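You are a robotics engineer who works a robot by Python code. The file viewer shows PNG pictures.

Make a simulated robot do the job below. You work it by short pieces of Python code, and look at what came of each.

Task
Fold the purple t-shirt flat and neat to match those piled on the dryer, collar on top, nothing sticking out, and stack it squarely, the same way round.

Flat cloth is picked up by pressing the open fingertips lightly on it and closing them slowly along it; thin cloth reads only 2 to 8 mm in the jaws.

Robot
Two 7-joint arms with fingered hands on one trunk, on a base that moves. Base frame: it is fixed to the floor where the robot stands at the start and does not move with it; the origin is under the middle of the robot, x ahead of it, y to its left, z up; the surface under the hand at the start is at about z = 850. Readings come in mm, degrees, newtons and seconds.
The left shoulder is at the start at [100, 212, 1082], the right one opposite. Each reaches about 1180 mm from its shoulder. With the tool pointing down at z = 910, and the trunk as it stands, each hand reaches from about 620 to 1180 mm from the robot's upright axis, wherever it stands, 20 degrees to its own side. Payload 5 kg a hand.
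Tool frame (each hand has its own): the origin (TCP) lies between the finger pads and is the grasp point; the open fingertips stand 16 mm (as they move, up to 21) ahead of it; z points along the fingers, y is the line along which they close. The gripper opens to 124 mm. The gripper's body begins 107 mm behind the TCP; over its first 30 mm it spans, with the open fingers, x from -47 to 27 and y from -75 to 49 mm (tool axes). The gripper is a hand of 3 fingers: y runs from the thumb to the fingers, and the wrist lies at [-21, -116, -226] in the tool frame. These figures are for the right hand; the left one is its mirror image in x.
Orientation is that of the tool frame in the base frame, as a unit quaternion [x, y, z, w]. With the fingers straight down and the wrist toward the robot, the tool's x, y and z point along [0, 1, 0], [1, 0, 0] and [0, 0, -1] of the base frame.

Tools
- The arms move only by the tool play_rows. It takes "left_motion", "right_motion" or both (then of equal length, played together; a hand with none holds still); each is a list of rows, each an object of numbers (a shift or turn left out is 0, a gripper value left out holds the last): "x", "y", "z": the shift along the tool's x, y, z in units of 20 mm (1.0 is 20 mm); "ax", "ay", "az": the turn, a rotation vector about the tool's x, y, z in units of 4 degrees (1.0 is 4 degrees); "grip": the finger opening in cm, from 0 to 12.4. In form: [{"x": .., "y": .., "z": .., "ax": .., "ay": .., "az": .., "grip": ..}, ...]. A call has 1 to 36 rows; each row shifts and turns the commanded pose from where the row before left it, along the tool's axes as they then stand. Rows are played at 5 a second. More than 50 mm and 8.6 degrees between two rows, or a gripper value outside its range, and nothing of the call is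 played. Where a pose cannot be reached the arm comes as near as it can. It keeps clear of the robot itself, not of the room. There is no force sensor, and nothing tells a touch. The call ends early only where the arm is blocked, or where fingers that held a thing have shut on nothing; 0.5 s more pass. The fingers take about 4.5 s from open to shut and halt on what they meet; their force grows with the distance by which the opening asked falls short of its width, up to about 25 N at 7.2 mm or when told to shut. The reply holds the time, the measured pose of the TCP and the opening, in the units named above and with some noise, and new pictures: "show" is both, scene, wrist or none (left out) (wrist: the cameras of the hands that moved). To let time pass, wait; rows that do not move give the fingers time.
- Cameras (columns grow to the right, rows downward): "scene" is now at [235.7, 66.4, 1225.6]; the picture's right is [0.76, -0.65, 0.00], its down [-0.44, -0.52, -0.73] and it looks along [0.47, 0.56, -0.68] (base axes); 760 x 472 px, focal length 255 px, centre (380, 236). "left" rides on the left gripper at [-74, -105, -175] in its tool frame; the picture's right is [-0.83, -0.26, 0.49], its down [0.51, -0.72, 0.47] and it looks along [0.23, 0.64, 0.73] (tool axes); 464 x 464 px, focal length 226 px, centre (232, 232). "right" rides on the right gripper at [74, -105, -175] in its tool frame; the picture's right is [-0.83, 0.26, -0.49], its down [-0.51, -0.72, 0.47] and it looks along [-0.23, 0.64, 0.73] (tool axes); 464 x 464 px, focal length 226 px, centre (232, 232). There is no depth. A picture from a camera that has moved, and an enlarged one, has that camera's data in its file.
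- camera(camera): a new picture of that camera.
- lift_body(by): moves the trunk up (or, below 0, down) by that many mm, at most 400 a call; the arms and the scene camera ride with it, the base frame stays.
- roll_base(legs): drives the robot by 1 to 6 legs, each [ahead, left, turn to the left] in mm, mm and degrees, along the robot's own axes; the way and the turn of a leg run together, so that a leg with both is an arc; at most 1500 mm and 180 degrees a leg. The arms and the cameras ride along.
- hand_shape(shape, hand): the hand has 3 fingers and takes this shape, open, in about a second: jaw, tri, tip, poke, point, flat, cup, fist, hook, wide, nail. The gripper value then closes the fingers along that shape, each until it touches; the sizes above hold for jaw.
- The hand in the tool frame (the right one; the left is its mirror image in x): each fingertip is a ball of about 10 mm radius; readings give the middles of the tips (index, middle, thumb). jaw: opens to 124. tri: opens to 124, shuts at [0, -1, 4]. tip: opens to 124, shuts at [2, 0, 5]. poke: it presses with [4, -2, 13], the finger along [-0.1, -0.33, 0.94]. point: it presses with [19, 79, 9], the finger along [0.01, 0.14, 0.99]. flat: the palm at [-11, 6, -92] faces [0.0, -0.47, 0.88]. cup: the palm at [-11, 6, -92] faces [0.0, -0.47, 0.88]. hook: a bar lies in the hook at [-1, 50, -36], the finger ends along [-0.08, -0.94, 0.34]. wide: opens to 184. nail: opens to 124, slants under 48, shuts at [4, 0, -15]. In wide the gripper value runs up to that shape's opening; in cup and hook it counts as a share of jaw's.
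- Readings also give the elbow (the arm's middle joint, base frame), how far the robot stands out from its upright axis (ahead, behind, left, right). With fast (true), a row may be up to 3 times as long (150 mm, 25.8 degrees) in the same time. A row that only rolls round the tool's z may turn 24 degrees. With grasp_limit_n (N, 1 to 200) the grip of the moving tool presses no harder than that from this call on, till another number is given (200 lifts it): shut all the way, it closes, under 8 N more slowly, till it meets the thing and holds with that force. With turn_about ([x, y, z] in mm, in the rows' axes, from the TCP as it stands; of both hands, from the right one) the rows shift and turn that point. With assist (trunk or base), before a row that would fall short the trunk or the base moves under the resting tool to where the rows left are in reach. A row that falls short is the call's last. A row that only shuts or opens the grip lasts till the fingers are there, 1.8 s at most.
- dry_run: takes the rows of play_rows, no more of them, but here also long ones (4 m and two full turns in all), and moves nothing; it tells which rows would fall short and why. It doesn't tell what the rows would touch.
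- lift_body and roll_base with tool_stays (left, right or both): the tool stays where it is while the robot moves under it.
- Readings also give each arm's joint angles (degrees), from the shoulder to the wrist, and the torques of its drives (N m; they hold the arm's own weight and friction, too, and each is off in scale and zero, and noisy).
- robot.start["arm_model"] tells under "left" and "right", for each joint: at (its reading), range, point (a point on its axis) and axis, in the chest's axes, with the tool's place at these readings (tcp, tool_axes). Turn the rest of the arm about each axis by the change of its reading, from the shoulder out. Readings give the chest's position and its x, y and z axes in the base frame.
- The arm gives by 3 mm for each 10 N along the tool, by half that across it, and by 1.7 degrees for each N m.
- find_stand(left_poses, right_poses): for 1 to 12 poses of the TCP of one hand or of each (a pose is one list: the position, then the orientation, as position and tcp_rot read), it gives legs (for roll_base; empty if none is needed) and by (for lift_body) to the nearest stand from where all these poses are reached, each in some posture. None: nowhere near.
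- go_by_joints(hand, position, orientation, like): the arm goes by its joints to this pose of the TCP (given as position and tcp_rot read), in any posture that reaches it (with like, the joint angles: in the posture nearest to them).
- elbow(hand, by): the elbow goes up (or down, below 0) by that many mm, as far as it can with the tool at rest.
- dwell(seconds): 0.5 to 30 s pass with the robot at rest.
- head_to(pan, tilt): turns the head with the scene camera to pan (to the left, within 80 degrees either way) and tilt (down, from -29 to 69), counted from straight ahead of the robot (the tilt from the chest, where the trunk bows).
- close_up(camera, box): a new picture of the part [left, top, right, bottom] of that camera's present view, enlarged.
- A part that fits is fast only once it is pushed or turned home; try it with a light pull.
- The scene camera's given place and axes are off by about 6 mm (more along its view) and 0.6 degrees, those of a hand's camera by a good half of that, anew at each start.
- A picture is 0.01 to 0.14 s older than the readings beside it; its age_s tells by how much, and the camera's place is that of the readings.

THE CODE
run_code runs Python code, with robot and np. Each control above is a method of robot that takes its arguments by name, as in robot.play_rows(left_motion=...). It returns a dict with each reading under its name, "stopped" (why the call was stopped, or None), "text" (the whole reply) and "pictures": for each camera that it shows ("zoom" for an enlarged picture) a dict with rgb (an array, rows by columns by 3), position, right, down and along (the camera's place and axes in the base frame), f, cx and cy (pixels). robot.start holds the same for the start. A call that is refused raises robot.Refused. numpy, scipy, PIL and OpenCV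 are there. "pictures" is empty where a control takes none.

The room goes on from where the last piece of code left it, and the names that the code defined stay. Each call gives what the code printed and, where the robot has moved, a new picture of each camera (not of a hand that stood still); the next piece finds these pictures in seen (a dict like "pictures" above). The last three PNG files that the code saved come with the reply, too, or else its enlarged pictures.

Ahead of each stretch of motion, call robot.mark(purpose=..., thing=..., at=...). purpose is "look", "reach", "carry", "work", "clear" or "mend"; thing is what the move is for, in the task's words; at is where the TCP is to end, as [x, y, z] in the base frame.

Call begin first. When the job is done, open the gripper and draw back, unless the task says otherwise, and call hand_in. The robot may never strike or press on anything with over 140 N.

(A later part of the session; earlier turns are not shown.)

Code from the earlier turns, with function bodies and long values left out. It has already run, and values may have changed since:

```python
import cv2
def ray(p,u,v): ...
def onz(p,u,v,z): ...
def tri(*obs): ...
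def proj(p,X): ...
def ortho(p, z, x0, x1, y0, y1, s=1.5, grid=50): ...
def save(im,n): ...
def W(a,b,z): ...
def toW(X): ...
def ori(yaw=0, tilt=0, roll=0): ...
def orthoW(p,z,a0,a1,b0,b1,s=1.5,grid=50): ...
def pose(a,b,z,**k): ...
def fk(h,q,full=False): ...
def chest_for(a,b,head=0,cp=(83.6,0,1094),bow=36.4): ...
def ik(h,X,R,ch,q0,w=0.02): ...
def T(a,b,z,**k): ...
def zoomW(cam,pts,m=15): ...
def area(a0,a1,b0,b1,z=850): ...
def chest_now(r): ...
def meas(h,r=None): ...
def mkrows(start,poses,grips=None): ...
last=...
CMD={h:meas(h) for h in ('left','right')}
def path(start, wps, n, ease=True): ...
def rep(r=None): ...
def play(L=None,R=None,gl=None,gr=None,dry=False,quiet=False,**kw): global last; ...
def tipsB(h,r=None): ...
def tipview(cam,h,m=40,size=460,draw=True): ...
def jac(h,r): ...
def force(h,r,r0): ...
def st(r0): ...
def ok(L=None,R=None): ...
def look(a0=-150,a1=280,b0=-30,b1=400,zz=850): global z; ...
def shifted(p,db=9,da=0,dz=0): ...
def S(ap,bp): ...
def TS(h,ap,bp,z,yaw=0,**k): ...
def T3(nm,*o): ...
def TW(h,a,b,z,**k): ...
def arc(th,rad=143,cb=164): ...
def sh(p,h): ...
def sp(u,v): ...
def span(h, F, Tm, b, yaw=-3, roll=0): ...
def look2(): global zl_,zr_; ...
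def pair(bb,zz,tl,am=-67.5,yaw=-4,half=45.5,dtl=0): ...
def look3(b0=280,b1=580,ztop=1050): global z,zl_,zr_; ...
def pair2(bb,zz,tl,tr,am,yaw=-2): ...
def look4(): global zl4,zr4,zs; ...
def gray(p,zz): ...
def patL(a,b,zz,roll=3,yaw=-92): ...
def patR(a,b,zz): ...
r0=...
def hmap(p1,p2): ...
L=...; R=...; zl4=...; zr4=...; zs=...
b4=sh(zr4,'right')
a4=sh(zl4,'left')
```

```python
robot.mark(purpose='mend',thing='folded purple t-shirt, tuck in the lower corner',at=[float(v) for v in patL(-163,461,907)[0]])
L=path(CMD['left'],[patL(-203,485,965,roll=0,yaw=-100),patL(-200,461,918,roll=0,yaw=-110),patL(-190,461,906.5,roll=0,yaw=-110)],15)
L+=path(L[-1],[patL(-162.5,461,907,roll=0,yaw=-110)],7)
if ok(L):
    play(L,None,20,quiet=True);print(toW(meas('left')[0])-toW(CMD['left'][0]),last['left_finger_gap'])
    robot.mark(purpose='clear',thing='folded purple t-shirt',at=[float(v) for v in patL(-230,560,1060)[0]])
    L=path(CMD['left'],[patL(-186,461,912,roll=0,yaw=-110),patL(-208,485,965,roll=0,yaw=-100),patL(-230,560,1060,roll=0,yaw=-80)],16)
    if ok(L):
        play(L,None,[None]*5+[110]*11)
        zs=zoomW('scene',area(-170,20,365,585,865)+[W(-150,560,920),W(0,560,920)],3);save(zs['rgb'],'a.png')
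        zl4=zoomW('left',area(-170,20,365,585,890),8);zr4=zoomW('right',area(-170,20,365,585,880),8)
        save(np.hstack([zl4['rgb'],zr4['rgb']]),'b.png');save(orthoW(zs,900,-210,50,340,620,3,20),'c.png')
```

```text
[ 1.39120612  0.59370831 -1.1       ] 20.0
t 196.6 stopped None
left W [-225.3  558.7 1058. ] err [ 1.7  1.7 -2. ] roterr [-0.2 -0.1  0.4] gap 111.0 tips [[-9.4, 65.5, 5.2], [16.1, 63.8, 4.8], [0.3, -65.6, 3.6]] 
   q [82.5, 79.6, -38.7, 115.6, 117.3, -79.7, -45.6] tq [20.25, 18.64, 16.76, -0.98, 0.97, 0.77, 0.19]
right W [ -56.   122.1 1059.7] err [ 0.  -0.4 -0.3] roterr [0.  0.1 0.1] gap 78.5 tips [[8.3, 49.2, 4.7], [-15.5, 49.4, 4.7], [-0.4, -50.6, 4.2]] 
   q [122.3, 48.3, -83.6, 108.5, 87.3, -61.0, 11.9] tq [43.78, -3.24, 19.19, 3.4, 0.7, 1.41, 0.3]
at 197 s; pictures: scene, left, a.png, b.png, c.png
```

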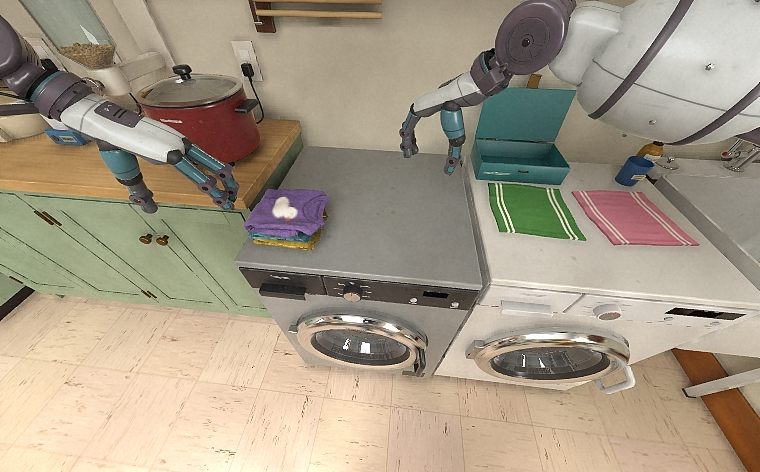

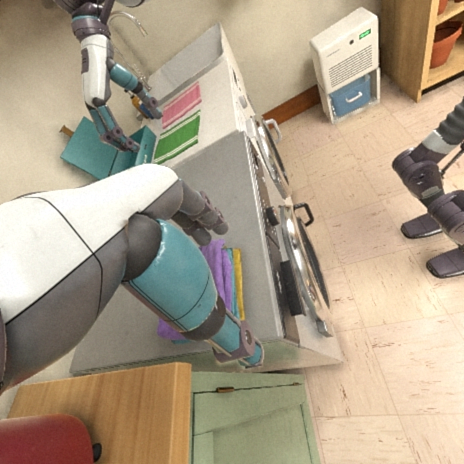

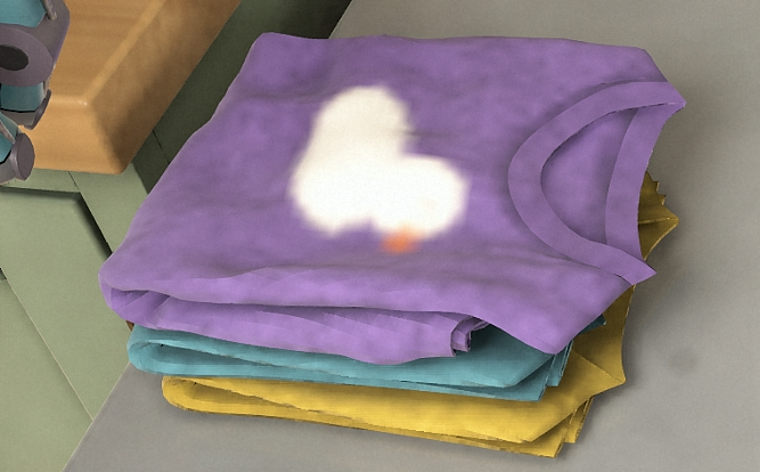

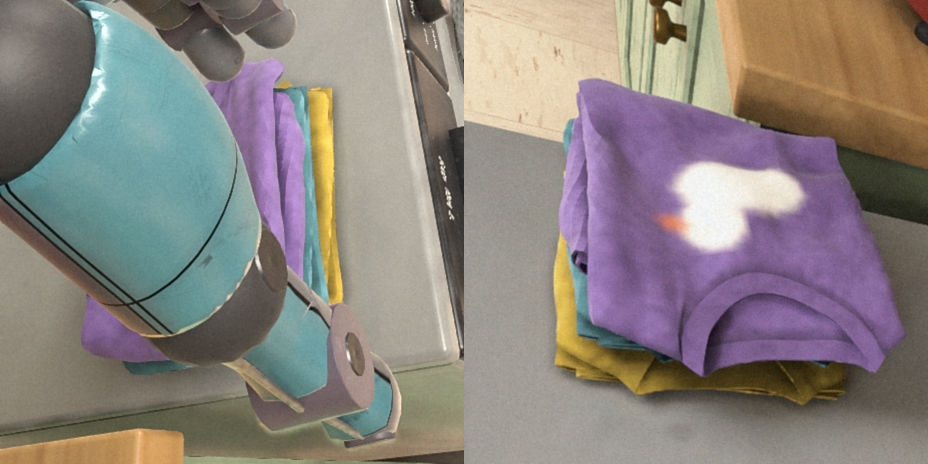

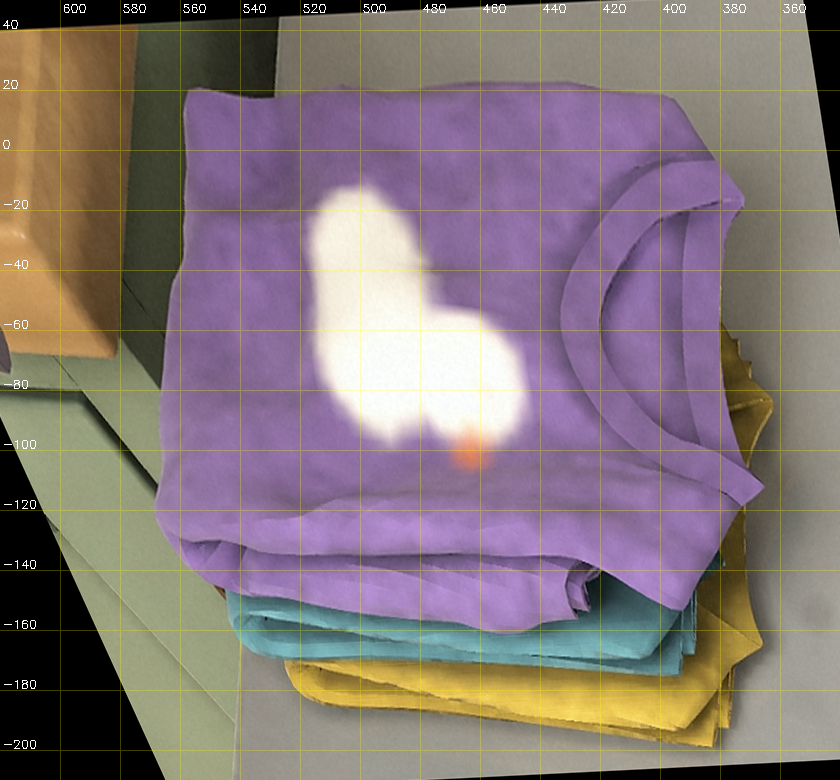

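Request:
hand_in()

```text
Handed in.
```

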